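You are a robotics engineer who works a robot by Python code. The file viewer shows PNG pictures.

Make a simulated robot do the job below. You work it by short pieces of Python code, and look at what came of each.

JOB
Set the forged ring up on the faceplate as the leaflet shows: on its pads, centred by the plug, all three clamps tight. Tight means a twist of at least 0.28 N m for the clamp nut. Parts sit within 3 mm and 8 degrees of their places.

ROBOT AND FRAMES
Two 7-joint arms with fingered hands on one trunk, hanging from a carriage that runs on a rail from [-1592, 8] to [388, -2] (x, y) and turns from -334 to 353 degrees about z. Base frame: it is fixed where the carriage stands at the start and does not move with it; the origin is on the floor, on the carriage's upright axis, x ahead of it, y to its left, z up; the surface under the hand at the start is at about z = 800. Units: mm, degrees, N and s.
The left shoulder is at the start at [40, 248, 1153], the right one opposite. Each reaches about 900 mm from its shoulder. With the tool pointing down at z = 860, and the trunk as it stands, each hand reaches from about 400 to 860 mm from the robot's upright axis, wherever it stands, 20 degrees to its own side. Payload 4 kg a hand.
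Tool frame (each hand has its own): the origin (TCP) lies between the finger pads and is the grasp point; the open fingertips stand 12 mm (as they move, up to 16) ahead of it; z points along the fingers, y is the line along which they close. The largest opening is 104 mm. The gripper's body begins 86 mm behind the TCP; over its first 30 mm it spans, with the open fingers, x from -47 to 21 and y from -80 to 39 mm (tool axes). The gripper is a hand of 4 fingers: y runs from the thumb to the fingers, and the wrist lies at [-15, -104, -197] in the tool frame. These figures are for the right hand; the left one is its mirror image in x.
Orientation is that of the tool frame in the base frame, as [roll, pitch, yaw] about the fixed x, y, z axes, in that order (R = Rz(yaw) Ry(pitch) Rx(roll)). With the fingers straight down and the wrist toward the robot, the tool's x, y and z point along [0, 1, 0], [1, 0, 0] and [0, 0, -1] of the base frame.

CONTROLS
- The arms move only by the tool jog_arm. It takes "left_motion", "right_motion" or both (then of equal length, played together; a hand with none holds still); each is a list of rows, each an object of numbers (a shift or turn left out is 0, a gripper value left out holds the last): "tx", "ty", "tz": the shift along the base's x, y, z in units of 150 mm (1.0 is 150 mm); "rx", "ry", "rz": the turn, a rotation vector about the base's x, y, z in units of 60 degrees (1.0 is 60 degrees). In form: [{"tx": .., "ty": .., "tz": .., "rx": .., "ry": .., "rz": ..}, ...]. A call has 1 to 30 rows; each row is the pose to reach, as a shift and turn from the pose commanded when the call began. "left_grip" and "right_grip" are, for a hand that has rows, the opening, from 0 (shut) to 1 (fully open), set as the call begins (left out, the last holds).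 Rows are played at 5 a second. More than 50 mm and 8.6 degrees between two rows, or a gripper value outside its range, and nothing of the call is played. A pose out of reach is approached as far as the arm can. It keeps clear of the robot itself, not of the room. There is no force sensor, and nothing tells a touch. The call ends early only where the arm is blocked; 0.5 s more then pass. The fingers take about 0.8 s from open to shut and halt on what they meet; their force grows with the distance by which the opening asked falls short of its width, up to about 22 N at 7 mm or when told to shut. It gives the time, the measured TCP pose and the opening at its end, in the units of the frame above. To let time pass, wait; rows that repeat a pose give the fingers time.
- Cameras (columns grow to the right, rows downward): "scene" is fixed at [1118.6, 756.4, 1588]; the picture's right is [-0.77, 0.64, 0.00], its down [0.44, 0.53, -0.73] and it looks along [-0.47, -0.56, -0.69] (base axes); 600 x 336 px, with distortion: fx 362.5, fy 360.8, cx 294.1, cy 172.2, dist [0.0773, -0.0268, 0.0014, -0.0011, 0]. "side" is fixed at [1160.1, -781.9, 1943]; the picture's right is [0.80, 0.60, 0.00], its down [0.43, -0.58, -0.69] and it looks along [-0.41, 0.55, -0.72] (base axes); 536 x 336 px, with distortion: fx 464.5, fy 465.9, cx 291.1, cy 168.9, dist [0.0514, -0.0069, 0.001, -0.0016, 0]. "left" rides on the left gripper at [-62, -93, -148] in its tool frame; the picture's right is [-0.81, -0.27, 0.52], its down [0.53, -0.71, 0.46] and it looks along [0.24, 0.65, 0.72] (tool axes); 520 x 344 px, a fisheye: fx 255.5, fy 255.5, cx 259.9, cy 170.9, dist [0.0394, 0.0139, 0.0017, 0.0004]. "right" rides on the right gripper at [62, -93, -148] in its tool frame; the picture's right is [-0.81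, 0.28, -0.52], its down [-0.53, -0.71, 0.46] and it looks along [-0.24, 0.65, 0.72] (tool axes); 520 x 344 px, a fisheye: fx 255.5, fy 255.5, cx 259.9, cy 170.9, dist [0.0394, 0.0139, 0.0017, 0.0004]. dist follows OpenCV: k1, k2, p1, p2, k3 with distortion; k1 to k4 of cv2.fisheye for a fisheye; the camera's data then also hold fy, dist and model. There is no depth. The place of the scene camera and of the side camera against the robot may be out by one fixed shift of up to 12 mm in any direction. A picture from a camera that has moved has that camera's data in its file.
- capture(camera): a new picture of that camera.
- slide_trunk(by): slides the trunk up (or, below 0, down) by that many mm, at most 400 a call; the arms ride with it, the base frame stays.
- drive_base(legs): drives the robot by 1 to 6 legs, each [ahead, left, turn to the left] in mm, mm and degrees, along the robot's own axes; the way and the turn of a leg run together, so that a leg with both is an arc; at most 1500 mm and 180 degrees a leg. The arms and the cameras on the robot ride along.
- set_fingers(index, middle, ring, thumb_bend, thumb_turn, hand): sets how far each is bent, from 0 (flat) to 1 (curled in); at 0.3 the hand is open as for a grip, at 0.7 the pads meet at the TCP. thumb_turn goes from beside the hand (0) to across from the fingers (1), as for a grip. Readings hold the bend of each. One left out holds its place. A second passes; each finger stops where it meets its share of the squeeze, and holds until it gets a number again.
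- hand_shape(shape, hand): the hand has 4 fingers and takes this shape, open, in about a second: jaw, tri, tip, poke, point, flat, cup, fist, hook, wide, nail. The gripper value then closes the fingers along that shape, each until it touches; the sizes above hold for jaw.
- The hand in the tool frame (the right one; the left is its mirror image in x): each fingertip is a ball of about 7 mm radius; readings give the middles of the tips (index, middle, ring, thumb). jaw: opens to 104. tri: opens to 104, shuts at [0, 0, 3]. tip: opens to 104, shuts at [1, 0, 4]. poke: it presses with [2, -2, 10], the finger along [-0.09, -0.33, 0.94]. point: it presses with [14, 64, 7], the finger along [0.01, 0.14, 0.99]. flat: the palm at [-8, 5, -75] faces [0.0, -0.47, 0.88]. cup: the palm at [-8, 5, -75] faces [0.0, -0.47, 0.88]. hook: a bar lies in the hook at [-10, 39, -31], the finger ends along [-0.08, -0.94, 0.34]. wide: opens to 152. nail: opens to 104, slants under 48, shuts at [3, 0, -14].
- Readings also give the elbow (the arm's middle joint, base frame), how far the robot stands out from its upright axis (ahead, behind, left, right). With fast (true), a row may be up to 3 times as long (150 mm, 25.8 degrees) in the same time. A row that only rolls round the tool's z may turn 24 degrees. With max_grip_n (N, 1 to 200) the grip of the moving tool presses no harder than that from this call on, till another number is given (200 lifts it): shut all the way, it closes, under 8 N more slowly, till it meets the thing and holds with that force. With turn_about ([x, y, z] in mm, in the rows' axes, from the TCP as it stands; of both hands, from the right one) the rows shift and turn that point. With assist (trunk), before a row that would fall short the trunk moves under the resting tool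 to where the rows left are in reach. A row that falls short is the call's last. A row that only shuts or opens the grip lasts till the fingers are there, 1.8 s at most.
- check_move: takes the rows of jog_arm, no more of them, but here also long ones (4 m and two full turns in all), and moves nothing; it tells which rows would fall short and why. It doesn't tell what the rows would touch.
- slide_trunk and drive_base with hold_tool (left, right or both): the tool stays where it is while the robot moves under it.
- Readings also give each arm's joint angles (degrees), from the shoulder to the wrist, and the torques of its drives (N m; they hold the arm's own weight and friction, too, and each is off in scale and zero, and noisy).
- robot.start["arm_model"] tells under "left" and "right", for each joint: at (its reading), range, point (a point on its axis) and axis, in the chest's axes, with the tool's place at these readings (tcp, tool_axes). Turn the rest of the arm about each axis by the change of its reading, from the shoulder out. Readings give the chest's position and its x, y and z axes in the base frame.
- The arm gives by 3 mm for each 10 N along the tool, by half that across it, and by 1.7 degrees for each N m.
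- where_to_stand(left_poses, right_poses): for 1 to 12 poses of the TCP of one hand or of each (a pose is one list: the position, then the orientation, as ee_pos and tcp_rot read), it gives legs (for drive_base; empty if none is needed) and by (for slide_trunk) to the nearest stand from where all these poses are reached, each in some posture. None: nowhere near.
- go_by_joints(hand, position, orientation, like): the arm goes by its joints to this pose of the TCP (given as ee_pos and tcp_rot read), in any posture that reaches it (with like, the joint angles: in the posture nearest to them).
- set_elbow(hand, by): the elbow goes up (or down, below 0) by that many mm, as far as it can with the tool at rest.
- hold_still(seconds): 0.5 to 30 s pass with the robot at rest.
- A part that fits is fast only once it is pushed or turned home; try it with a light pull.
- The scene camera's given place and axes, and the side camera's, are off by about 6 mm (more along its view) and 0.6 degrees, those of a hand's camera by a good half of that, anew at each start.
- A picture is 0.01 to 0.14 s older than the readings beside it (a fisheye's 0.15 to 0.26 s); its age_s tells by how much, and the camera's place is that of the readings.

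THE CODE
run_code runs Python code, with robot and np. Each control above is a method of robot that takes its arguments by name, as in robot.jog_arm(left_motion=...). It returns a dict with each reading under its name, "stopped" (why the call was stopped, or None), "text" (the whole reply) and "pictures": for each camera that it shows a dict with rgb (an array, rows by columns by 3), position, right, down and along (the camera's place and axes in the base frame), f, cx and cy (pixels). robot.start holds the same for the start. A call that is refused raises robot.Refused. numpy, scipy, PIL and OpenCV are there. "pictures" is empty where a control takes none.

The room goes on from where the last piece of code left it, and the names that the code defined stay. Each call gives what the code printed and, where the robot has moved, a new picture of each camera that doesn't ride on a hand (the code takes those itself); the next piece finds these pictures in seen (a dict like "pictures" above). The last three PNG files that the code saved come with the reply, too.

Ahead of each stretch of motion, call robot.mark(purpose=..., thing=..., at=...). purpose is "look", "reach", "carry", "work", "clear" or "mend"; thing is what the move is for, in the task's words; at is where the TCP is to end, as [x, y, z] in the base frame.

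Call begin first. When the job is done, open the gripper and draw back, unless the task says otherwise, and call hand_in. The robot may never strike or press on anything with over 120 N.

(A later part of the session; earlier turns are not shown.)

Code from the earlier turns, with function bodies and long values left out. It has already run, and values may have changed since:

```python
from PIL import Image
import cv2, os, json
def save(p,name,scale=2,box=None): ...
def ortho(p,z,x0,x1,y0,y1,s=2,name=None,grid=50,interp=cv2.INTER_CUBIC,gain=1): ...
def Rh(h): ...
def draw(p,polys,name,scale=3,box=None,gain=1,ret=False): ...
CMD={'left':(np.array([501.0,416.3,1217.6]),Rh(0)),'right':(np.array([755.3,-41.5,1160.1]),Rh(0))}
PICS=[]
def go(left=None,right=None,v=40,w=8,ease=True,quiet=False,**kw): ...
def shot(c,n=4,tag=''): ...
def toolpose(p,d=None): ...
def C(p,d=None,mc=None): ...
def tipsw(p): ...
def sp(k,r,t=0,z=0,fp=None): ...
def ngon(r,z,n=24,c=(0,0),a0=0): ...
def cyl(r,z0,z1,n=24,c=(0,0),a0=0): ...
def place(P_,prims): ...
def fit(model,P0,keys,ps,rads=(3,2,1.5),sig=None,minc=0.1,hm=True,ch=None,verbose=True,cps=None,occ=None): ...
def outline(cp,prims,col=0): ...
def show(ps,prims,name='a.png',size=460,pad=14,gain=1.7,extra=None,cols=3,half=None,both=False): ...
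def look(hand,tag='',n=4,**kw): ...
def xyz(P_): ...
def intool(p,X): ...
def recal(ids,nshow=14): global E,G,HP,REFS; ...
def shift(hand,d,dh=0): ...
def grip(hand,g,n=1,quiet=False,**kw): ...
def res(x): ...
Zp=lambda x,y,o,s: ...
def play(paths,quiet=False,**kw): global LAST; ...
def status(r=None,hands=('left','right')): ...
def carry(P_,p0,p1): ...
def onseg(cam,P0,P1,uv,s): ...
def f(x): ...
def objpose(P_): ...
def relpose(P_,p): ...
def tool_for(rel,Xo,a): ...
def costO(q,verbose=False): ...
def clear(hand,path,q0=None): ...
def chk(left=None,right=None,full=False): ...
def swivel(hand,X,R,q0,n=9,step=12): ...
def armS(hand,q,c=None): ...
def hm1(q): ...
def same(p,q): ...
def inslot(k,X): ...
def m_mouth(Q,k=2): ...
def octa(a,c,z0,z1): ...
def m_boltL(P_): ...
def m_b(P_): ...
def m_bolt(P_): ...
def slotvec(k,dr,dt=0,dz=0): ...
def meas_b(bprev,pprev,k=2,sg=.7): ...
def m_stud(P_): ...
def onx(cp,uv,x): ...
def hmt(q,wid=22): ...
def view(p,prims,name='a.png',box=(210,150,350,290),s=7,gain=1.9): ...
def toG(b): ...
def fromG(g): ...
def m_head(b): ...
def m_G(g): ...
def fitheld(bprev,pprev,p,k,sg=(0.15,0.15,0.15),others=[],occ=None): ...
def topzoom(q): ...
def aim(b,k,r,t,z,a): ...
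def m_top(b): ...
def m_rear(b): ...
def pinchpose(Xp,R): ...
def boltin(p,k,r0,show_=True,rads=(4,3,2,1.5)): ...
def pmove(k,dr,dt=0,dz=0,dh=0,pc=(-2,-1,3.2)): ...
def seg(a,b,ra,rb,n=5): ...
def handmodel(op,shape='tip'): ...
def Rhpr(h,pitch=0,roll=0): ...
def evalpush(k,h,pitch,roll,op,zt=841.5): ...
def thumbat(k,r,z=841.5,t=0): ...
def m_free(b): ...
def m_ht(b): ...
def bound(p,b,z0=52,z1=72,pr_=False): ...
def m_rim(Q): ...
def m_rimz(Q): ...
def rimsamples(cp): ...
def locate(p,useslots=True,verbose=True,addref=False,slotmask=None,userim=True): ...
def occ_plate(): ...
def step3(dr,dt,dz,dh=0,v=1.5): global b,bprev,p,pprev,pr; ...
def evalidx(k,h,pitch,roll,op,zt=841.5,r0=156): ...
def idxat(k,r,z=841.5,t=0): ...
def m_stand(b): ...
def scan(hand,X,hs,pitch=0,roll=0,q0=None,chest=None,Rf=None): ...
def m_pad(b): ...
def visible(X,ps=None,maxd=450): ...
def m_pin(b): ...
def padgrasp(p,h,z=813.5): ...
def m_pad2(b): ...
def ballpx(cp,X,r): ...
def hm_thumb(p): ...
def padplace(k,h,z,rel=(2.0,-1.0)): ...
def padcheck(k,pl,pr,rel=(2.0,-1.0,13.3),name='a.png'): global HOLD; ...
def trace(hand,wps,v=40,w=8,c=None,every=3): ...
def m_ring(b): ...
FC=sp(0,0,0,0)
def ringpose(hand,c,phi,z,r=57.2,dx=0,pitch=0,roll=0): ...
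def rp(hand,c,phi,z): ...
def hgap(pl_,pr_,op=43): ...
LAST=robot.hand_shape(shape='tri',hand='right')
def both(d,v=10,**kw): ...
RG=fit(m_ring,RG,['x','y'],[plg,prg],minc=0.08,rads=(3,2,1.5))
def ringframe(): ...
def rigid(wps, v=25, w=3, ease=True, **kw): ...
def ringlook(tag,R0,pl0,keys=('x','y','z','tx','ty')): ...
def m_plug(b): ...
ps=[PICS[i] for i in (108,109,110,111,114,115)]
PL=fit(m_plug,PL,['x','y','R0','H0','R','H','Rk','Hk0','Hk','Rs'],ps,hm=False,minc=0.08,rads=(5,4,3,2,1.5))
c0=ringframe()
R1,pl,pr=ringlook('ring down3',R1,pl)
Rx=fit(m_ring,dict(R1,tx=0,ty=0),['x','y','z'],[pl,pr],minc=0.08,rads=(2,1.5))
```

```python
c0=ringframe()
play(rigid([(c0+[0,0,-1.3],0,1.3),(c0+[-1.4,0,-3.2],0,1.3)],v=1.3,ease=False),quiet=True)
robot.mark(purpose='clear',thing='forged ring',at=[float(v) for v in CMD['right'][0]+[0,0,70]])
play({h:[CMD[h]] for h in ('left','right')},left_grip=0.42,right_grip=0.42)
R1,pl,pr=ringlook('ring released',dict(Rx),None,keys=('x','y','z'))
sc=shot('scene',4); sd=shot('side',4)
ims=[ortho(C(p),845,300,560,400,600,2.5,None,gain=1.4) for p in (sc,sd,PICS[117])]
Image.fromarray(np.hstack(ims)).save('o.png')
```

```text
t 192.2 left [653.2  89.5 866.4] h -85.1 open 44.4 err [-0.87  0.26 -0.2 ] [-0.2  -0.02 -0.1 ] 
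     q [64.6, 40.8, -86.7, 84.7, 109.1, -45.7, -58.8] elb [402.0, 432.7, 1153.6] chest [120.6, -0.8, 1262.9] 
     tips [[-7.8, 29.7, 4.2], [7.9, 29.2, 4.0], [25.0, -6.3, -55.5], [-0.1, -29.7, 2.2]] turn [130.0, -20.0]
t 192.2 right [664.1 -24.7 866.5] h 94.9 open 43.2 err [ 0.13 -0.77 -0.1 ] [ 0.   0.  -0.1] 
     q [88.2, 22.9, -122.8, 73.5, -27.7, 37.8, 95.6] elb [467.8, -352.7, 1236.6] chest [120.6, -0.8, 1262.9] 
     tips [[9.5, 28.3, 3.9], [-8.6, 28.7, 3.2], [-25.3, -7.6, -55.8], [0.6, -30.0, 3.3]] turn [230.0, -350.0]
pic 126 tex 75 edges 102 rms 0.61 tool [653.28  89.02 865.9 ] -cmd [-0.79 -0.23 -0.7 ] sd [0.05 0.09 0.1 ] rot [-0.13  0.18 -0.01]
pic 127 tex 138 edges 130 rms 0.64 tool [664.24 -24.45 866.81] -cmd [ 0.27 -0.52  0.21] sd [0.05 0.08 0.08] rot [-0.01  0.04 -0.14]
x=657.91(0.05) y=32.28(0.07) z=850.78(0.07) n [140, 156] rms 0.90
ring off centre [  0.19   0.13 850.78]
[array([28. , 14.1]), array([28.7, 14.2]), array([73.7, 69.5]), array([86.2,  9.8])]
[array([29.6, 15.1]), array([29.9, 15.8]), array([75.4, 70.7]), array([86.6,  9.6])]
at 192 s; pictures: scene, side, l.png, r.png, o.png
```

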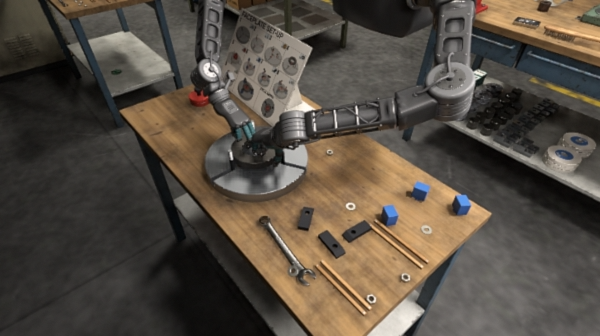

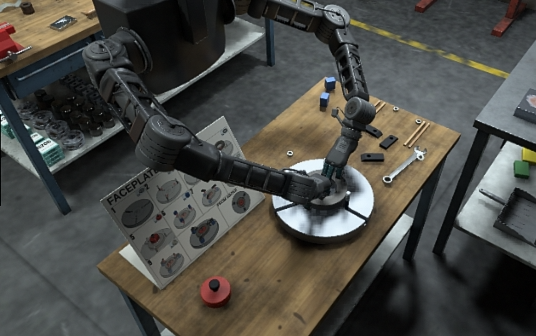

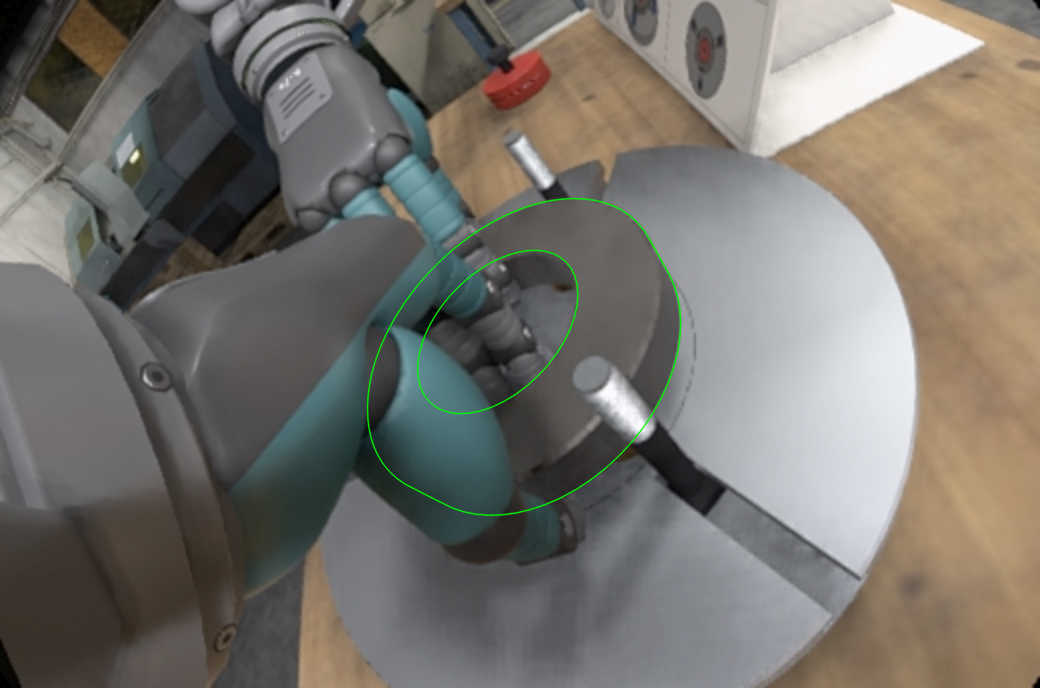

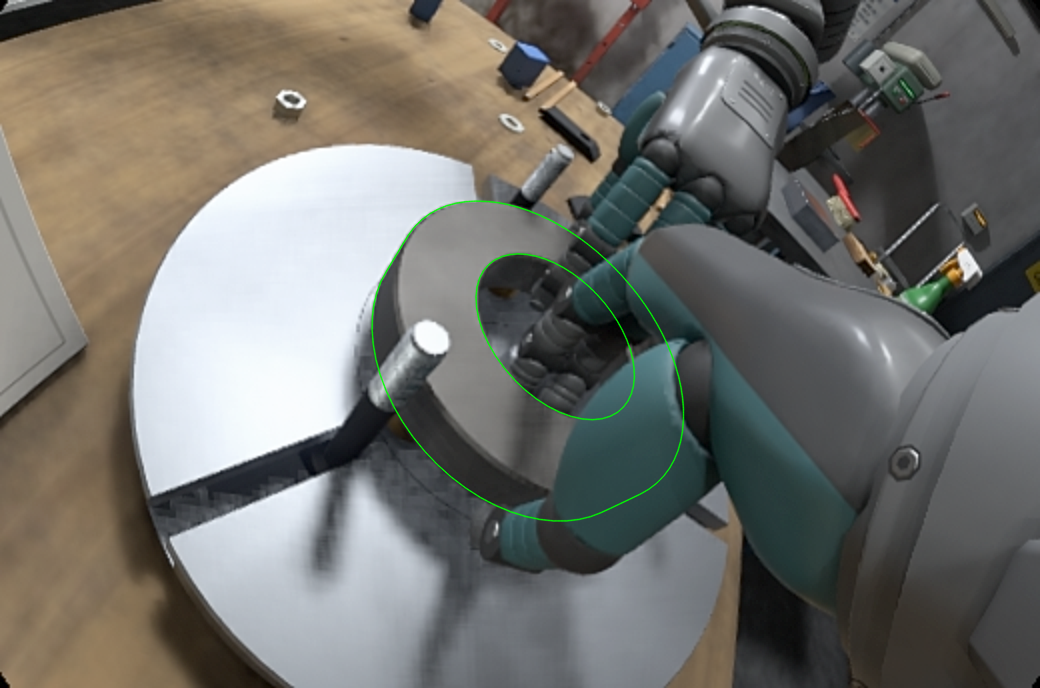

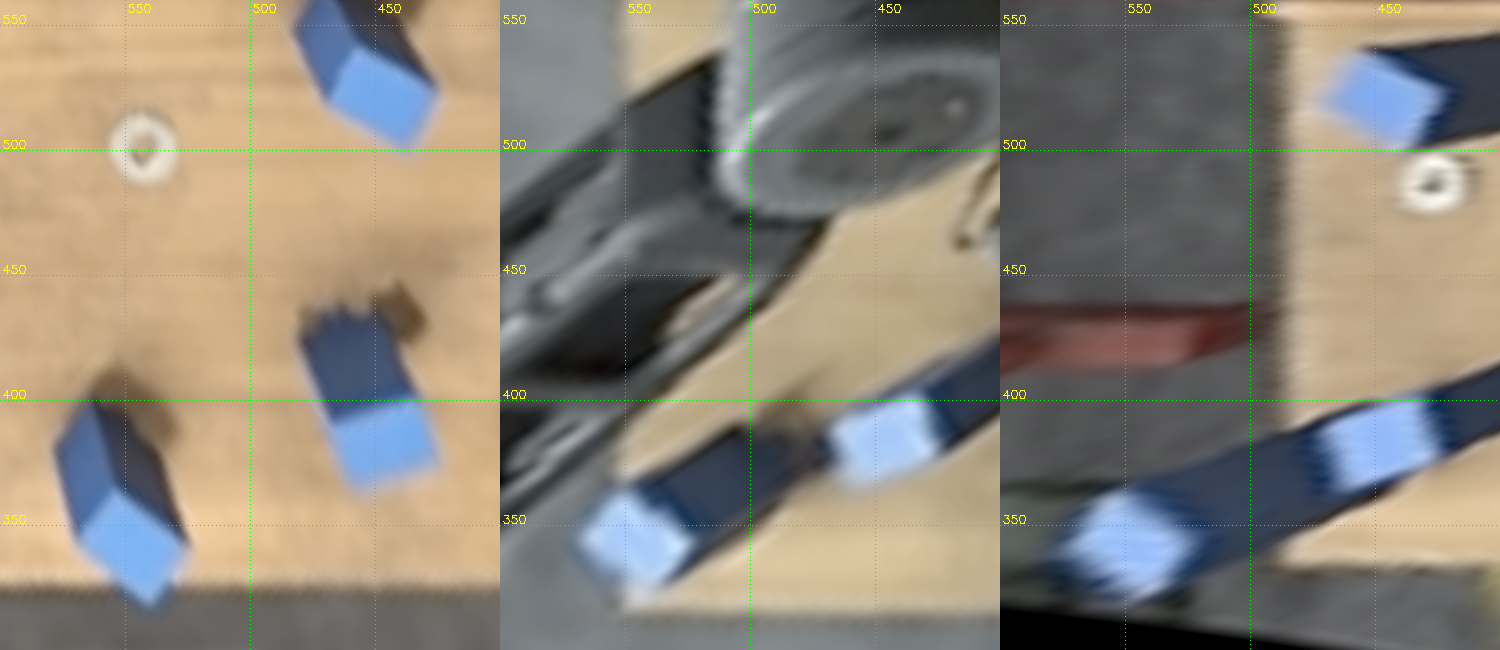

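```python
XL,RL=CMD['left']; XR,RR=CMD['right']
wl=[(XL+[0,0,20],RL,12),(XL+[0,4,66],RL,28),((610,260,935),-100),((520,446,890),-119)]
for h in (70,90):
    wr=[(XR+[0,0,20],RR,12),(XR+[0,-4,66],RR,28),((640,-220,935),Rhpr((95+h)/2,3)),((611.4,-405.7,890),h)]
    print(h); trace('right',wr+[((611.4,-405.7,856),h),((640,-250,955),h),((658,32,945),h),((658,32,891),h)],every=3)
print(chk(left=[w[:2] for w in wl]),chk(right=[w[:2] for w in wr]))
for X,h in (((520,446,840),-119),((383,446,840),-76),((342,547,840),51),((342,547,840),-129),(sp(0,124.6,0,870),-90),(sp(1,124.6,0,870),30),(sp(2,124.6,0,870),-30)):
    o=scan('left',X,[-25,h]if h>-25 else [h,-25]); print(X,h,o[h][0],o[h][1].round())
```

```text
70
0 True [664. -24. 879.] h 95 [  90.   23. -123.   75.  -28.   38.   97.] elb [ 469. -354. 1245.] leaf arm 128 hand 173
3 True [661. -55. 933.] h 93 [  98.   30. -125.   83.  -28.   39.  101.] elb [ 455. -387. 1287.] leaf arm 156 hand 191
6 True [ 646. -173.  934.] h 86 [ 104.   46. -132.   93.  -31.   38.  101.] elb [ 402. -465. 1303.] leaf arm 148 hand 182
9 True [ 629. -290.  918.] h 78 [ 107.   59. -137.   94.  -35.   40.   98.] elb [ 343. -517. 1296.] leaf arm 141 hand 156
12 True [ 612. -405.  890.] h 70 [ 106.   69. -140.   87.  -35.   44.   92.] elb [ 296. -545. 1278.] leaf arm 125 hand 125
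15 True [ 624. -335.  901.] h 70 [ 109.   63. -141.   94.  -37.   37.  101.] elb [ 323. -530. 1293.] leaf arm 141 hand 138
18 True [ 641. -232.  954.] h 70 [ 116.   52. -143.  101.  -39.   31.  118.] elb [ 363. -493. 1336.] leaf arm 178 hand 174
21 True [ 649. -113.  950.] h 70 [ 114.   34. -141.  100.  -37.   20.  130.] elb [ 425. -416. 1356.] leaf arm 191 hand 173
24 True [656.   6. 946.] h 70 [ 112.   15. -139.   93.  -34.   15.  141.] elb [ 464. -315. 1362.] leaf arm 189 hand 173
90
0 True [664. -24. 879.] h 95 [  90.   23. -123.   75.  -28.   38.   97.] elb [ 469. -354. 1245.] leaf arm 128 hand 173
3 True [661. -55. 933.] h 95 [  98.   29. -125.   82.  -28.   40.  100.] elb [ 456. -386. 1285.] leaf arm 154 hand 191
6 True [ 646. -173.  934.] h 93 [ 102.   44. -129.   89.  -31.   45.   95.] elb [ 408. -458. 1294.] leaf arm 142 hand 179
9 True [ 629. -290.  918.] h 92 [ 103.   56. -132.   87.  -34.   52.   87.] elb [ 360. -506. 1286.] leaf arm 129 hand 162
12 True [ 612. -405.  890.] h 90 [ 100.   64. -133.   79.  -34.   59.   76.] elb [ 325. -530. 1270.] leaf arm 122 hand 138
15 True [ 624. -335.  901.] h 90 [ 102.   59. -133.   85.  -34.   53.   84.] elb [ 347. -516. 1281.] leaf arm 126 hand 151
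18 True [ 641. -232.  954.] h 90 [ 108.   51. -133.   92.  -35.   48.   98.] elb [ 379. -485. 1312.] leaf arm 153 hand 188
21 True [ 649. -113.  950.] h 90 [ 106.   36. -131.   91.  -34.   38.  108.] elb [ 432. -420. 1319.] leaf arm 175 hand 187
24 True [656.   6. 946.] h 90 [ 103.   19. -128.   83.  -32.   34.  117.] elb [ 471. -332. 1316.] leaf arm 171 hand 198
every row is in reach every row is in reach
(520, 446, 840) -119 True [  60.   72.  -88.   80.  120.  -80. -122.]
(383, 446, 840) -76 True [-31. 118. -37. 111.  11.  33.  31.]
(342, 547, 840) 51 False [-61. 144. -40. 131. 161.  55.  25.]
(342, 547, 840) -129 True [  78.   97. -116.   94.  116.  -80. -143.]
[782.32  31.55 870.  ] -90 True [ 71.   2. -81.  22. 113. -66. -82.]
[595.95 140.37 870.  ] 30 True [ 53.  40. -83. 115.  22. -96. 104.]
[594.89 -75.44 870.  ] -30 True [ 62.  20. -91. 101.  30. -64.  61.]
at 192 s; pictures: scene, side
```

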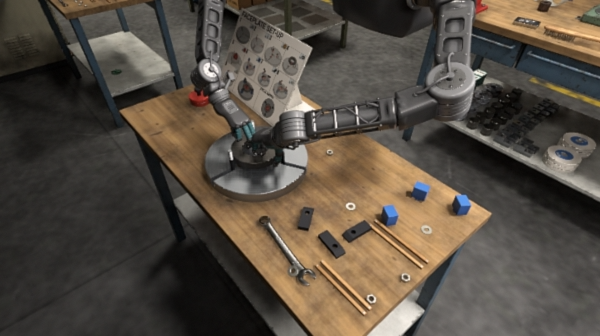

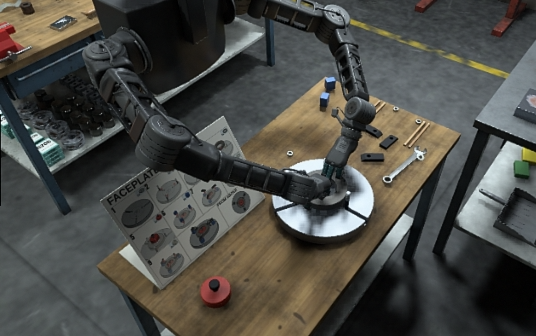

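```python
wl=[(XL+[0,0,20],RL,12),(XL+[0,4,66],RL,28),((540,290,935),-103),((342,547,890),-129)]
wr=[(XR+[0,0,20],RR,12),(XR+[0,-4,66],RR,28),((640,-220,935),Rhpr(92,3)),((611.4,-405.7,885),90)]
trace('left',wl+[((342,547,840),-129),((342,547,880),-129),((600,280,935),-105),(sp(0,124.6,0,935),-90),(sp(0,124.6,0,870),-90),(sp(0,124.6,0,935),-90),((383,446,900),-76),((383,446,840),-76),(sp(2,124.6,0,940),-30),((520,446,900),61),((520,446,840),61),(sp(1,124.6,0,935),30)],every=4)
print(chk(left=[w[:2] for w in wl+[((342,547,840),-129)]]))
```

```text
0 True [654.  89. 879.] h -85 [ 66.  41. -87.  86. 109. -46. -57.] elb [ 402.  439. 1157.] leaf arm 340 hand 203
4 True [620. 151. 933.] h -90 [ 69.  53. -85.  97. 112. -55. -61.] elb [ 367.  489. 1189.] leaf arm 357 hand 235
8 True [540. 290. 935.] h -103 [ 67.  73. -84. 105. 117. -67. -82.] elb [ 276.  549. 1218.] leaf arm 357 hand 313
12 True [444. 415. 913.] h -116 [  62.   90.  -87.  107.  121.  -76. -110.] elb [ 186.  572. 1252.] leaf arm 357 hand 412
16 True [347. 541. 891.] h -128 [  58.  102.  -92.  100.  118.  -84. -140.] elb [ 130.  572. 1281.] leaf arm 357 hand 541
20 True [384. 503. 889.] h -125 [  60.   97.  -90.  101.  119.  -82. -132.] elb [ 153.  573. 1267.] leaf arm 357 hand 501
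24 True [494. 389. 912.] h -115 [  64.   82.  -85.  101.  120.  -77. -106.] elb [ 232.  564. 1231.] leaf arm 357 hand 392
28 True [604. 275. 935.] h -105 [ 70.  62. -83.  91. 118. -72. -84.] elb [ 331.  519. 1203.] leaf arm 357 hand 321
32 True [698. 146. 935.] h -97 [ 73.  38. -84.  73. 114. -67. -72.] elb [ 424.  423. 1187.] leaf arm 356 hand 280
36 True [782.  32. 917.] h -90 [ 75.   8. -84.  35. 114. -66. -74.] elb [ 476.  265. 1181.] leaf arm 286 hand 299
40 True [749.  66. 932.] h -89 [ 75.  23. -85.  58. 112. -62. -64.] elb [ 461.  346. 1185.] leaf arm 336 hand 286
44 True [639. 181. 922.] h -85 [ 71.  54. -87.  94. 109. -54. -56.] elb [ 367.  490. 1195.] leaf arm 357 hand 264
48 True [528. 295. 913.] h -81 [ 66.  81. -88. 113. 112. -50. -65.] elb [ 237.  563. 1229.] leaf arm 357 hand 314
52 True [417. 410. 903.] h -77 [ 61. 105. -93. 118. 125. -48. -89.] elb [ 114.  569. 1287.] leaf arm 357 hand 415
56 True [402. 400. 849.] h -72 [  58.  102. -101.  118.  125.  -37.  -90.] elb [ 126.  571. 1278.] leaf arm 357 hand 409
60 True [461. 254. 877.] h -59 [ 56.  88. -92. 131.  76. -29. -19.] elb [ 196.  570. 1237.] leaf arm 357 hand 266
64 True [520. 109. 905.] h -46 [ 58.  60. -86. 130.  43. -49.  33.] elb [ 321.  513. 1164.] leaf arm 232 hand 159
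68 True [579. -37. 933.] h -33 [ 61.  29. -82. 113.  35. -70.  53.] elb [ 424.  377. 1121.] leaf arm 141 hand 83
72 True [578.  41. 931.] h -10 [ 57.  37. -80. 121.  27. -83.  73.] elb [ 397.  417. 1116.] leaf arm 148 hand 100
76 True [556. 199. 919.] h 18 [ 50.  58. -76. 132.  24. -89.  91.] elb [ 317.  506. 1141.] leaf arm 220 hand 180
80 True [533. 357. 907.] h 45 [ 45.  78. -73. 132.  28. -86. 107.] elb [ 236.  558. 1199.] leaf arm 322 hand 307
84 True [522. 437. 843.] h 60 [ 39.  80. -75. 121.  27. -79. 118.] elb [ 221.  562. 1201.] leaf arm 357 hand 363
88 True [559. 289. 889.] h 45 [ 46.  63. -74. 126.  25. -95. 109.] elb [ 293.  522. 1147.] leaf arm 264 hand 249
92 True [596. 140. 935.] h 30 [  55.   40.  -75.  120.   26. -103.   99.] elb [ 383.  434. 1115.] leaf arm 182 hand 167
every row is in reach
at 192 s; pictures: scene, side
```

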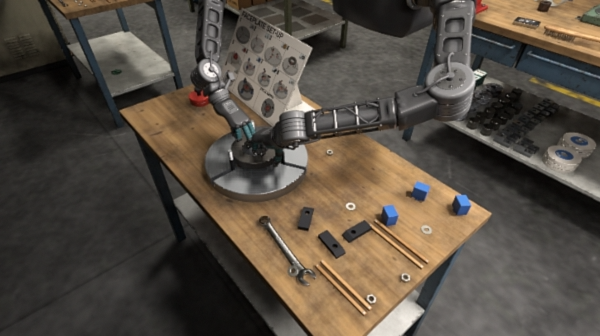

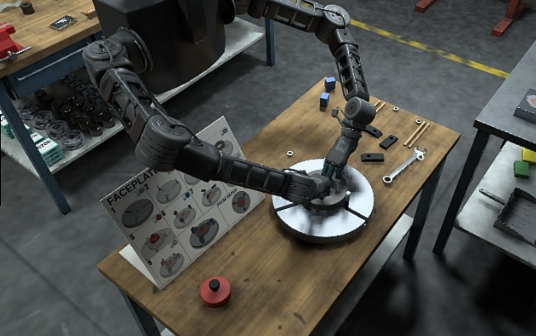

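```python
go(left=wl[:2],right=wr[:2],ease=False,quiet=True)
robot.mark(purpose='reach',thing='red centring plug (left hand moves on over a blue block)',at=[611.4,-405.7,856.0])
go(left=wl[2:],right=wr[2:],v=42)
pl=look('left','over B3',addref=True); pr=look('right','over plug',addref=True)
PL=fit(m_plug,PL,['x','y'],[pr],hm=True,minc=0.08,rads=(3,2,1.5))
draw(C(pr),outline(C(pr),m_plug(PL)),'r.png',2,(0,0,520,344),1.3); save(pl,'l.png')
```

```text
t 197.2 left [343.2 545.8 889.4] h -129.0 open 43.9 err [ 1.2 -1.2 -0.6] [ 0.14  0.01 -0.  ] 
     q [57.3, 102.0, -91.2, 99.4, 118.2, -83.7, -141.7] elb [128.2, 569.4, 1283.7] chest [121.2, 0.3, 1261.9] 
     tips [[-8.2, 29.2, 4.4], [8.2, 26.9, 4.4], [25.0, -6.3, -55.5], [-0.1, -29.7, 2.2]] turn [50.0, -160.0]
t 197.2 right [ 610.7 -405.   884.7] h 90.2 open 43.3 err [-0.7  0.7 -0.3] [0.3 0.2 0.2] 
     q [92.1, 65.7, -122.4, 77.9, -39.0, 61.4, 78.0] elb [317.4, -532.2, 1252.6] chest [121.2, 0.3, 1261.9] 
     tips [[9.5, 28.3, 3.9], [-9.2, 27.5, 3.8], [-25.3, -7.6, -55.8], [0.6, -30.0, 3.3]] turn [50.0, -280.0]
pic 130 tex 39 edges 0 rms 0.49 tool [342.   546.88 889.95] -cmd [-0.   -0.12 -0.05] sd [0.16 0.27 0.28] rot [ 0.04 -0.04  0.07]
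pic 131 tex 126 edges 130 rms 0.73 tool [ 610.9  -406.15  885.  ] -cmd [-0.5  -0.45 -0.  ] sd [0.05 0.07 0.07] rot [0.45 0.3  0.11]
x=610.64(0.10) y=-407.05(0.09) n [125] rms 1.14
at 197 s; pictures: scene, side, r.png, l.png
```

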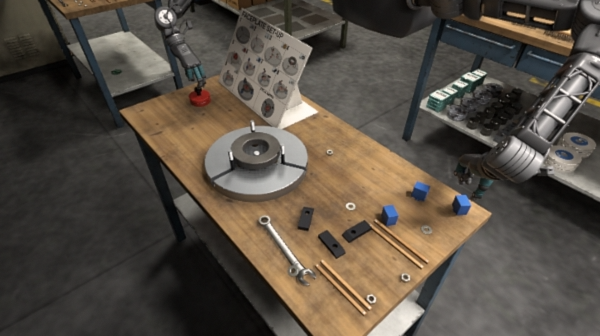

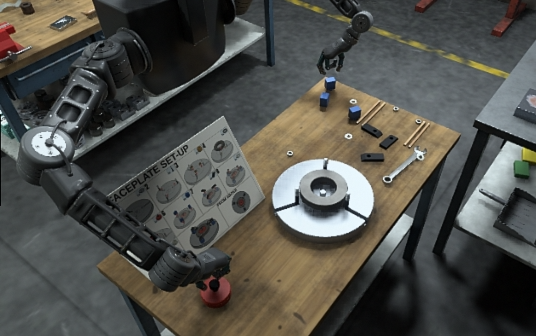

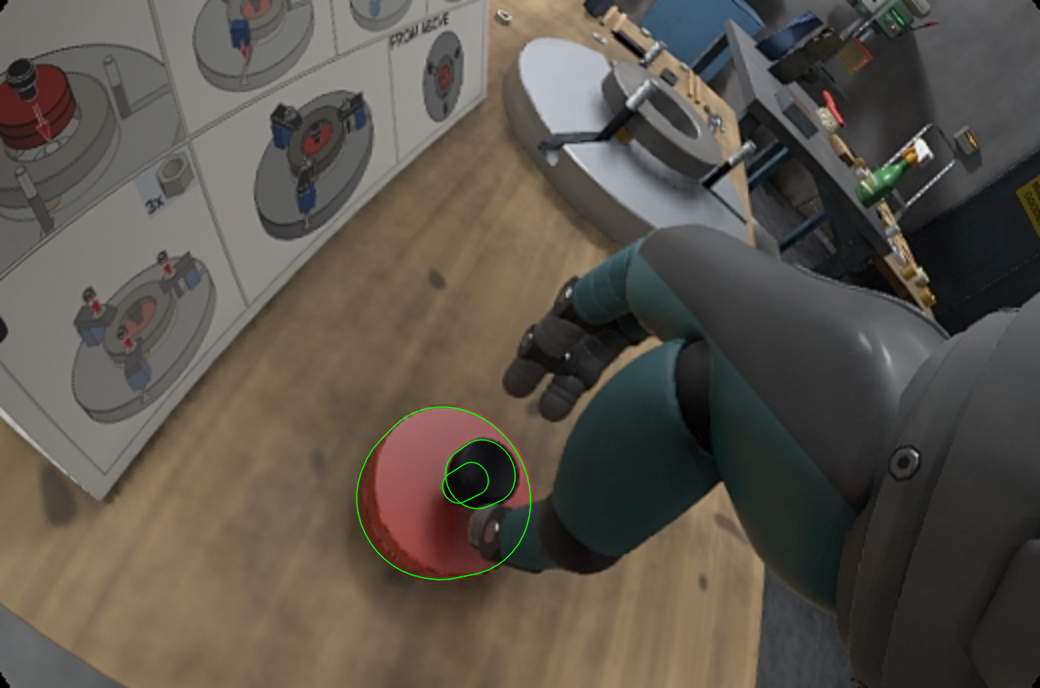

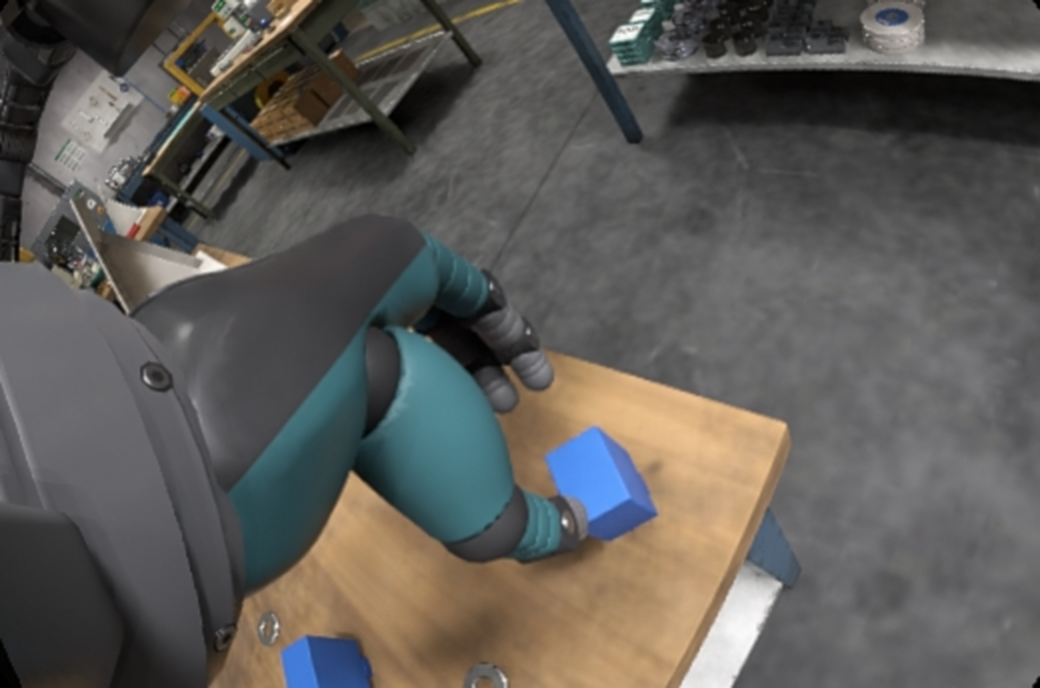

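```python
def hm_th(p):
    m=np.zeros((344,520),np.uint8); cp=C(p); X,R=toolpose(p); t=p['tips'][3]
    for s in np.linspace(0,1,6): cv2.fillPoly(m,[ballpx(cp,X+R@(t+np.array([0,-6,-14])*s),7.7+1.6*s)],1)
    poly=np.array([(180,150),(215,162),(246,185),(257,222),(262,250),(262,285),(200,290),(0,344),(0,130),(150,105),(200,105)])
    if p['cam']=='right': poly=np.c_[519-poly[:,0],poly[:,1]]
    cv2.fillPoly(m,[np.int32(poly)],1); return m
ps=[PICS[i] for i in (108,109,110,111,114,115,131)]
PL.update(R=39.3,R0=36,H0=14,Rk=13.5,Hk0=46,Hk=59,H=30)
PL=fit(m_plug,PL,['x','y','R0','R','H','Rk','Hk0','Hk'],ps,hm=hm_th,minc=0.08,rads=(2,1.5,1.2))
show([ps[0],ps[1],ps[-1]],m_plug(PL),'a.png',size=460,cols=3)
prA=pr
PLr=fit(m_plug,PL,['x','y'],[pr],hm=hm_th,minc=0.08,rads=(2,1.5,1.2))
```

```text
x=611.36(0.04) y=-406.29(0.03) R0=38.09(0.07) R=39.10(0.04) H=29.99(0.10) Rk=12.85(0.18) Hk0=46.38(0.61) Hk=59.58(0.18) n [94, 114, 109, 116, 100, 125, 116] rms 0.89
x=611.63(0.11) y=-406.83(0.08) n [116] rms 0.90
at 197 s; pictures: a.png
```

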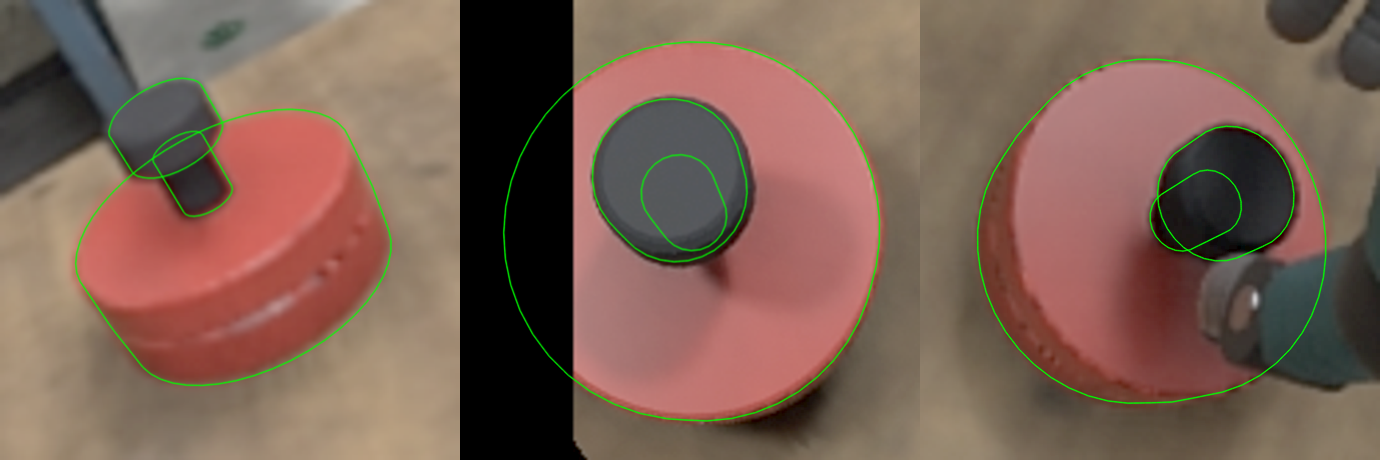

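```python
G=(np.array([611.5,-406.6,855.3])-Rh(90)@np.array([-0.5,0,0])+[0.4,0.4,0],Rh(90))
go(right=[(*G,12)],quiet=True)
grip('right',0,max_grip_n=13)
prg=look('right','plug gripped'); tq0=np.array(LAST['right_joint torques'])
PLg=fit(m_plug,dict(PLr,tx=0,ty=0),['x','y'],[prg],hm=hm_th,minc=0.08,rads=(3,2,1.5,1.2)); print(intool(prg,xyz(PLg)))
robot.mark(purpose='carry',thing='red plug into the ring over the centre pin',at=[float(FC[0]),float(FC[1]),891.0])
go(right=[(G[0]+[0,0,18],90,8)])
pr=look('right','plug lifted'); print(np.array(LAST['right_joint torques'])-tq0)
PL1=fit(m_plug,carry(PLg,prg,pr),['x','y','z','tx','ty'],[pr],hm=hm_th,minc=0.08,rads=(3,2,1.5,1.2),sig=dict(tx=2,ty=2,z=1)); print(intool(pr,xyz(PL1)))
show([prg],m_plug(PLg),'a.png',both=True); show([pr],m_plug(PL1),'b.png',both=True)
```

```text
t 200.8 right [ 610.7 -406.5  856. ] h 89.8 open 20.0 err [-0.7 -0.3  0.7] [-0.  -0.3 -0.2] 
     q [87.9, 63.8, -121.9, 75.3, -37.5, 58.8, 75.3] elb [328.4, -526.7, 1239.7] chest [121.2, 0.4, 1261.9] 
     tips [[9.1, 14.6, 3.8], [-8.7, 15.1, 4.2], [-25.3, -6.5, -63.7], [0.5, -19.3, 3.2]] turn [50.0, -280.0]
pic 132 tex 155 edges 151 rms 0.74 tool [ 611.68 -406.05  855.59] -cmd [0.28 0.15 0.29] sd [0.03 0.04 0.05] rot [ 0.1  -0.04 -0.37]
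x=611.84(0.10) y=-408.36(0.08) n [84] rms 0.86
[-0.14 -2.4  55.59]
t 202.1 right [ 610.5 -405.4  872.8] h 89.8 open 19.7 err [-0.9  0.8 -0.5] [-0.  -0.2 -0.2] 
     q [90.2, 65.3, -121.8, 77.3, -39.1, 60.0, 77.4] elb [317.6, -535.0, 1243.2] chest [120.9, 0.4, 1261.9] 
     tips [[9.1, 14.6, 3.8], [-8.7, 15.1, 4.2], [-25.0, -4.8, -64.5], [1.4, -19.3, 2.6]] turn [50.0, -280.0]
pic 133 tex 156 edges 144 rms 0.71 tool [ 611.36 -406.33  873.09] -cmd [-0.04 -0.13 -0.21] sd [0.03 0.04 0.05] rot [ 0.1  -0.03 -0.35]
[ 2.92 -1.45  1.17 -0.12  0.81  0.02  0.03]
x=610.02(0.24) y=-409.19(0.29) z=816.48(0.41) tx=-2.03(0.86) ty=3.75(0.86) n [96] rms 0.75
[ 1.35 -2.96 56.61]
at 202 s; pictures: scene, side, a.png, b.png
```

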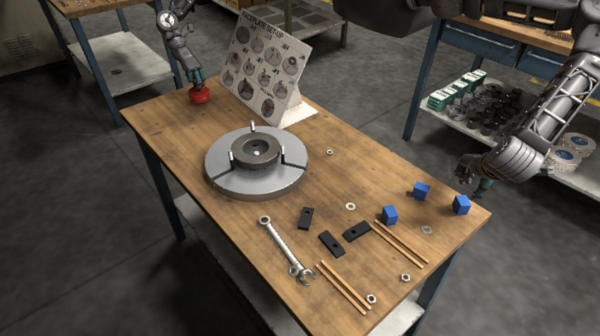

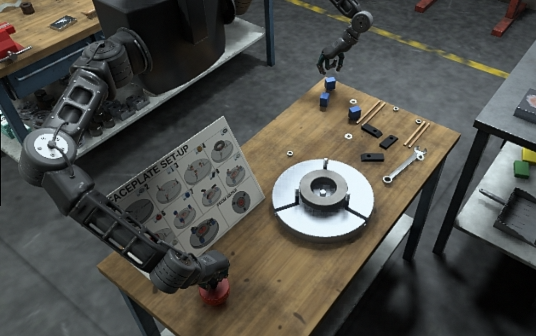

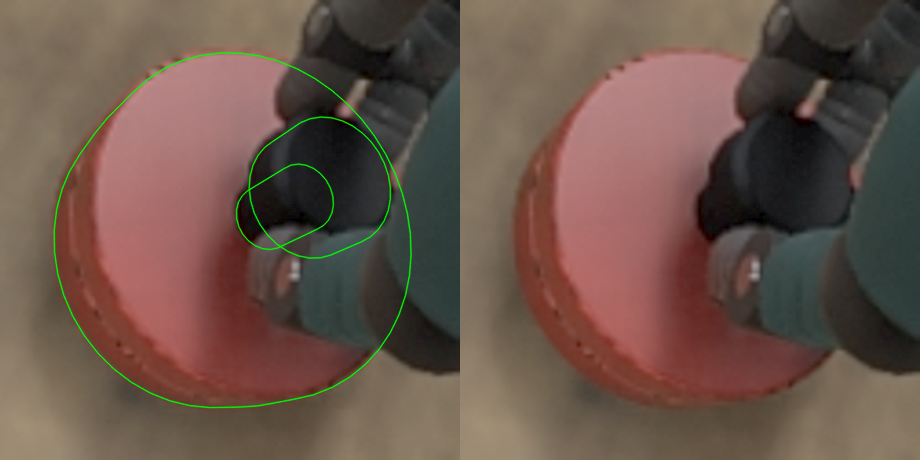

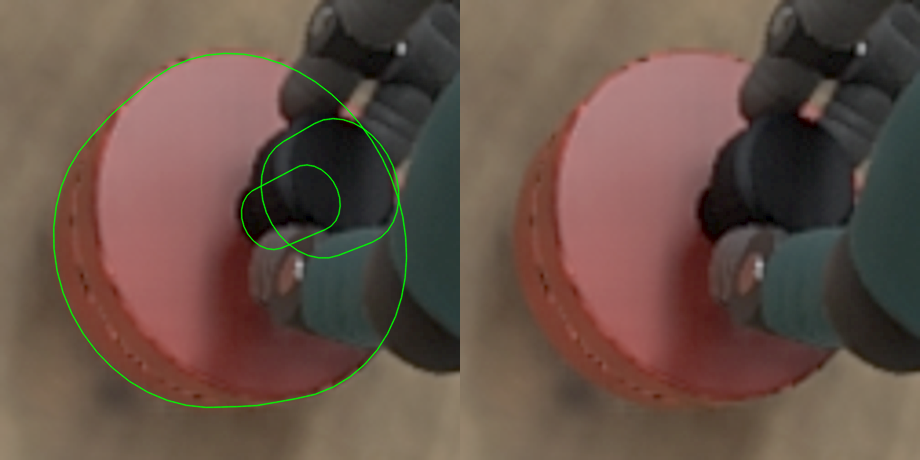

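```python
T=FC-Rh(90)@np.array([-0.2,-1.7,0])
go(right=[((625,-350,915),90),((688,-120,962),90),((670,-15,958),90),(T+[0,0,950],90,25),(T+[0,0,938],90,12)],v=40)
pr=look('right','plug over bore')
PL1=fit(m_plug,carry(PLg,prg,pr),['x','y'],[pr],hm=hm_th,minc=0.08,rads=(3,2,1.5,1.2)); print(intool(pr,xyz(PL1)),xyz(PL1)-FC)
RG2=dict(RG,x=FC[0]+0.2,y=FC[1]+0.1,z=850.8)
draw(C(pr),outline(C(pr),m_plug(PL1))+[(np.r_[m_ring(RG2)[1][0],m_ring(RG2)[1][0][:1]],1)],'a.png',6,(150,170,320,320),1.5)
```

```text
t 205.9 right [657.7  32.8 939.1] h 89.8 open 19.7 err [ 0.18 -1.06  1.1 ] [-0.  -0.2 -0.2] 
     q [98.7, 17.6, -122.2, 81.1, -41.9, 34.9, 124.5] elb [478.8, -321.0, 1293.3] chest [121.3, -0.7, 1258.4] 
     tips [[9.1, 14.6, 3.8], [-8.7, 15.1, 4.2], [-25.0, -4.8, -64.5], [-0.4, -20.5, 3.1]] turn [30.0, -80.0]
pic 134 tex 225 edges 146 rms 0.70 tool [657.2   32.74 940.01] -cmd [-0.32 -1.12  2.01] sd [0.06 0.07 0.1 ] rot [-0.01  0.   -0.34]
x=656.25(0.09) y=29.79(0.10) n [96] rms 0.92
[ 0.93 -2.95 55.59] [ -1.47  -2.37 884.42]
at 206 s; pictures: scene, side, a.png
```

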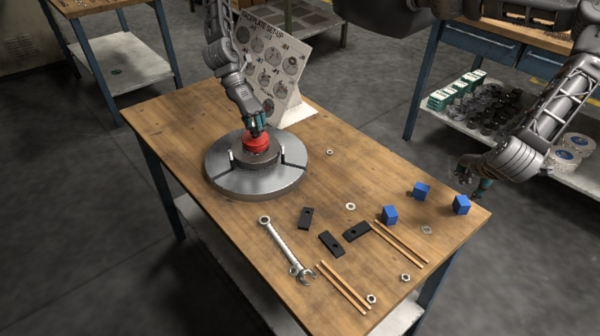

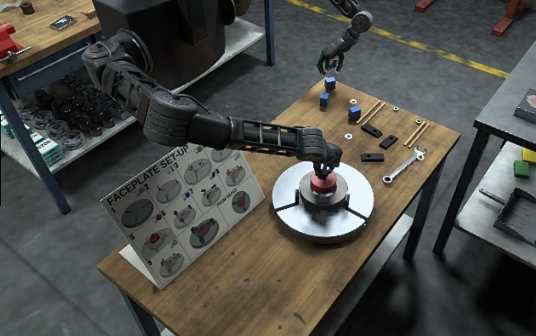

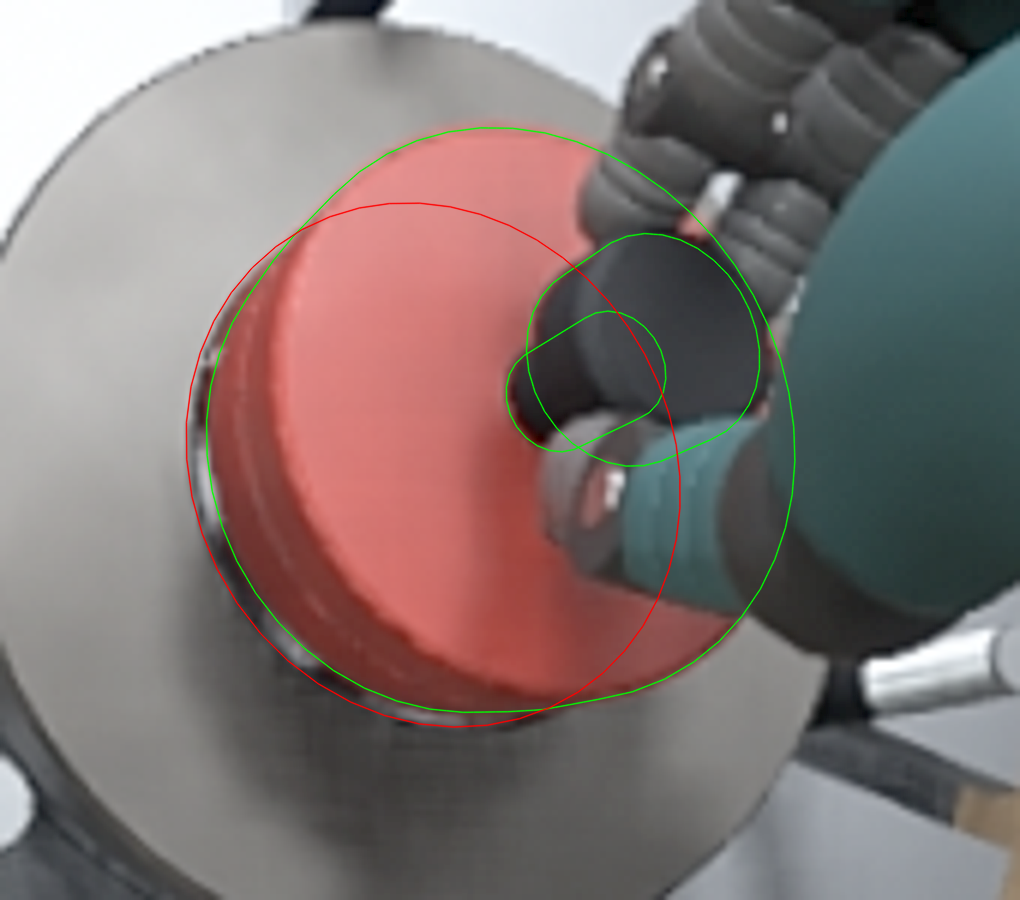

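```python
X=CMD['right'][0]+[0.9,1.8,0]
go(right=[(X+[0,0,-6],90,4),(X+[0,0,-38],90,4)],v=4)
pr=look('right','plug in')
PL1=fit(m_plug,carry(PLg,prg,pr),['x','y','z'],[pr],hm=hm_th,minc=0.08,rads=(2,1.5,1.2),sig=dict(z=1)); print(intool(pr,xyz(PL1)),xyz(PL1)-FC)
print(LAST['right_joint torques'])
draw(C(pr),outline(C(pr),m_plug(PL1))+[(np.r_[m_ring(RG2)[1][0],m_ring(RG2)[1][0][:1]],1)],'a.png',6,(150,170,320,320),1.5)
```

```text
t 208.8 right [657.8  32.7 901.3] h 89.8 open 15.0 err [-0.62 -2.96  1.3 ] [-0.  -0.3 -0.2] 
     q [94.2, 16.2, -122.5, 77.8, -42.4, 33.2, 121.9] elb [480.1, -315.8, 1265.2] chest [121.5, -0.9, 1258.4] 
     tips [[7.7, 11.5, 4.1], [-8.9, 9.6, 3.4], [-25.0, -4.8, -64.5], [-0.4, -14.1, 1.2]] turn [30.0, -70.0]
pic 135 tex 200 edges 140 rms 0.71 tool [658.35  33.61 901.94] -cmd [-0.07 -2.05  1.94] sd [0.06 0.06 0.09] rot [ 0.   -0.08 -0.29]
x=657.63(0.22) y=31.17(0.25) z=848.57(0.60) n [31] rms 1.04
[ 0.77 -2.45 53.36] [ -0.08  -0.99 848.57]
[29.86, -1.89, 7.8, -1.73, 0.87, -0.57, 0.08]
at 209 s; pictures: scene, side, a.png
```

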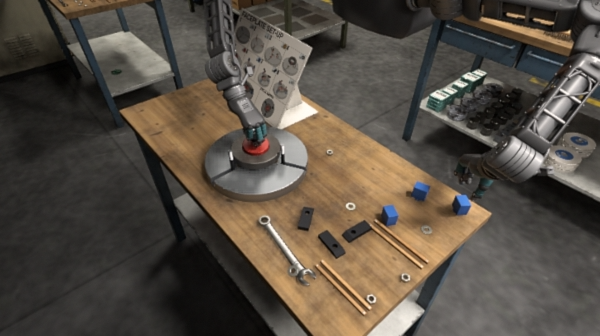

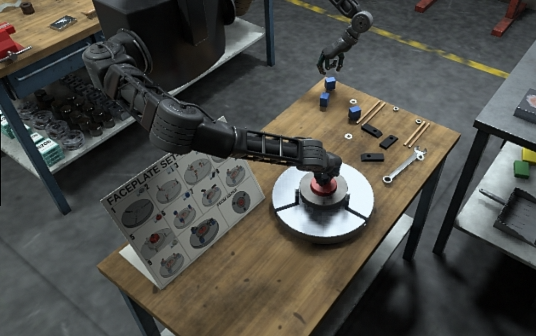

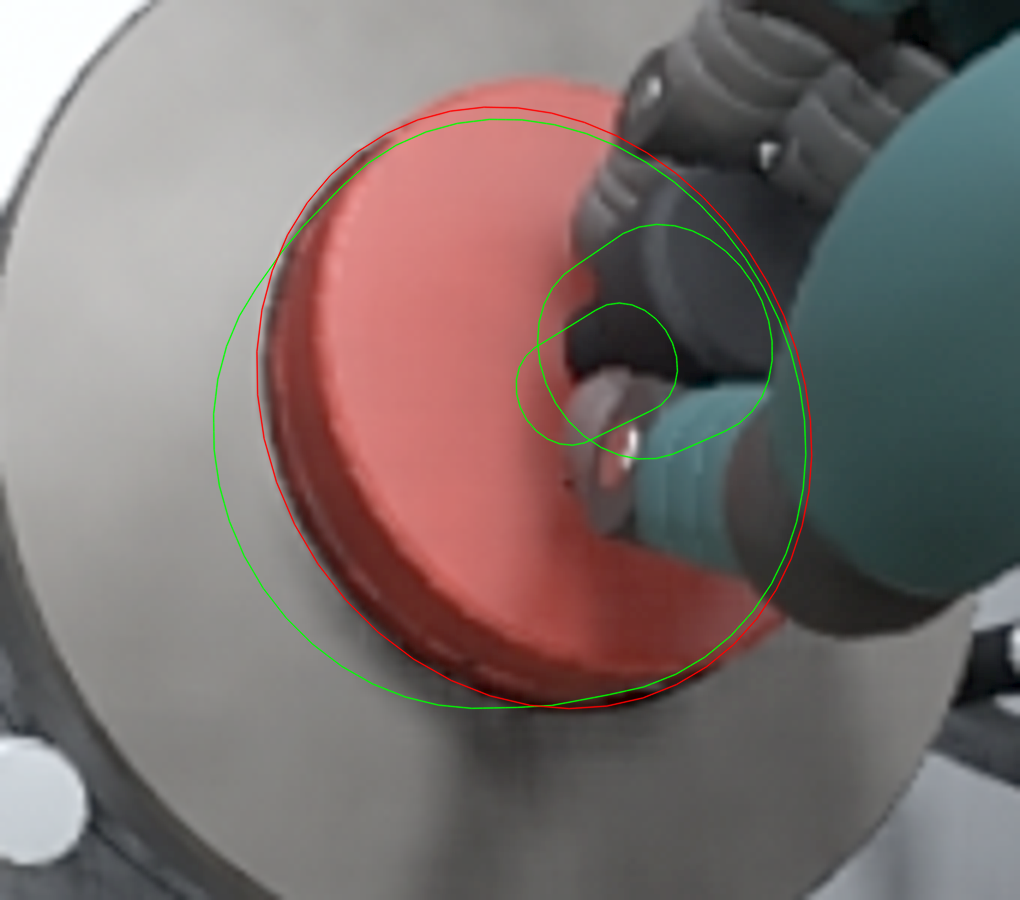

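```python
def m_plugtop(b):
    return place(b,[(ngon(b['R']-0.4,b['H']-0.3,60),'loop'),(ngon(b['Rk']-1.2,b['Hk'],32),'loop')])
def hm_plug(p):
    m=hm_th(p); cp=C(p); T=tipsw(p); X,R=toolpose(p)
    for t in T[:2]:
        for s in np.linspace(0,1,8): cv2.fillPoly(m,[ballpx(cp,t+R@np.array([0,16,-30])*s,8+2*s)],1)
    return m
PT=fit(m_plugtop,dict(PLg,R=39.5,Rk=13.5,x=611.6,y=-407.5),['x','y','R','Rk','Hk'],[PICS[131],PICS[109]],hm=hm_plug,minc=0.05,rads=(3,2,1.5,1.2))
show([PICS[131],PICS[109]],m_plugtop(PT),'b.png',both=True,cols=4,size=380)
for i in (132,133,134):
    p=PICS[i]; q=fit(m_plugtop,carry(PT,PICS[132],p),['x','y','z','tx','ty'],[p],hm=hm_plug,minc=0.05,rads=(3,2,1.5,1.2),sig=dict(tx=3,ty=3,z=3)); print(intool(p,xyz(q)))
q=fit(m_plugtop,dict(PT,x=FC[0],y=FC[1],z=860),['x','y','z','tx','ty'],[pr],hm=hm_plug,minc=0.05,rads=(5,3,2,1.5,1.2),sig=dict(tx=3,ty=3,z=3)); print(xyz(q)-FC,intool(pr,xyz(q)))
show([pr],m_plugtop(q),'a.png',both=True,size=700)
sc=shot('scene',8); sd=shot('side',8)
show([sc,sd],m_plug(q),'c.png',both=True,cols=4,size=380)
```

```text
x=612.03(0.04) y=-406.29(0.04) R=39.27(0.04) Rk=13.29(0.04) Hk=61.87(0.14) n [136, 170] rms 0.96
x=613.02(0.29) y=-407.69(0.29) z=799.90(0.61) tx=0.34(0.32) ty=-1.46(0.50) n [102] rms 0.87
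[-1.31 -1.72 55.69]
x=612.94(0.28) y=-407.97(0.30) z=817.63(0.66) tx=0.59(0.38) ty=-1.87(0.50) n [103] rms 1.00
[-1.56 -1.72 55.46]
x=655.88(0.29) y=30.96(0.26) z=883.14(0.50) tx=-0.38(0.29) ty=1.37(0.47) n [104] rms 0.66
[ 1.3  -1.78 56.86]
x=656.58(0.48) y=30.81(0.66) z=860.57(1.06) tx=-3.27(0.50) ty=1.59(0.91) n [79] rms 0.64
[ -1.14  -1.34 860.57] [ 1.81 -2.81 41.37]
at 209 s; pictures: b.png, a.png, c.png
```

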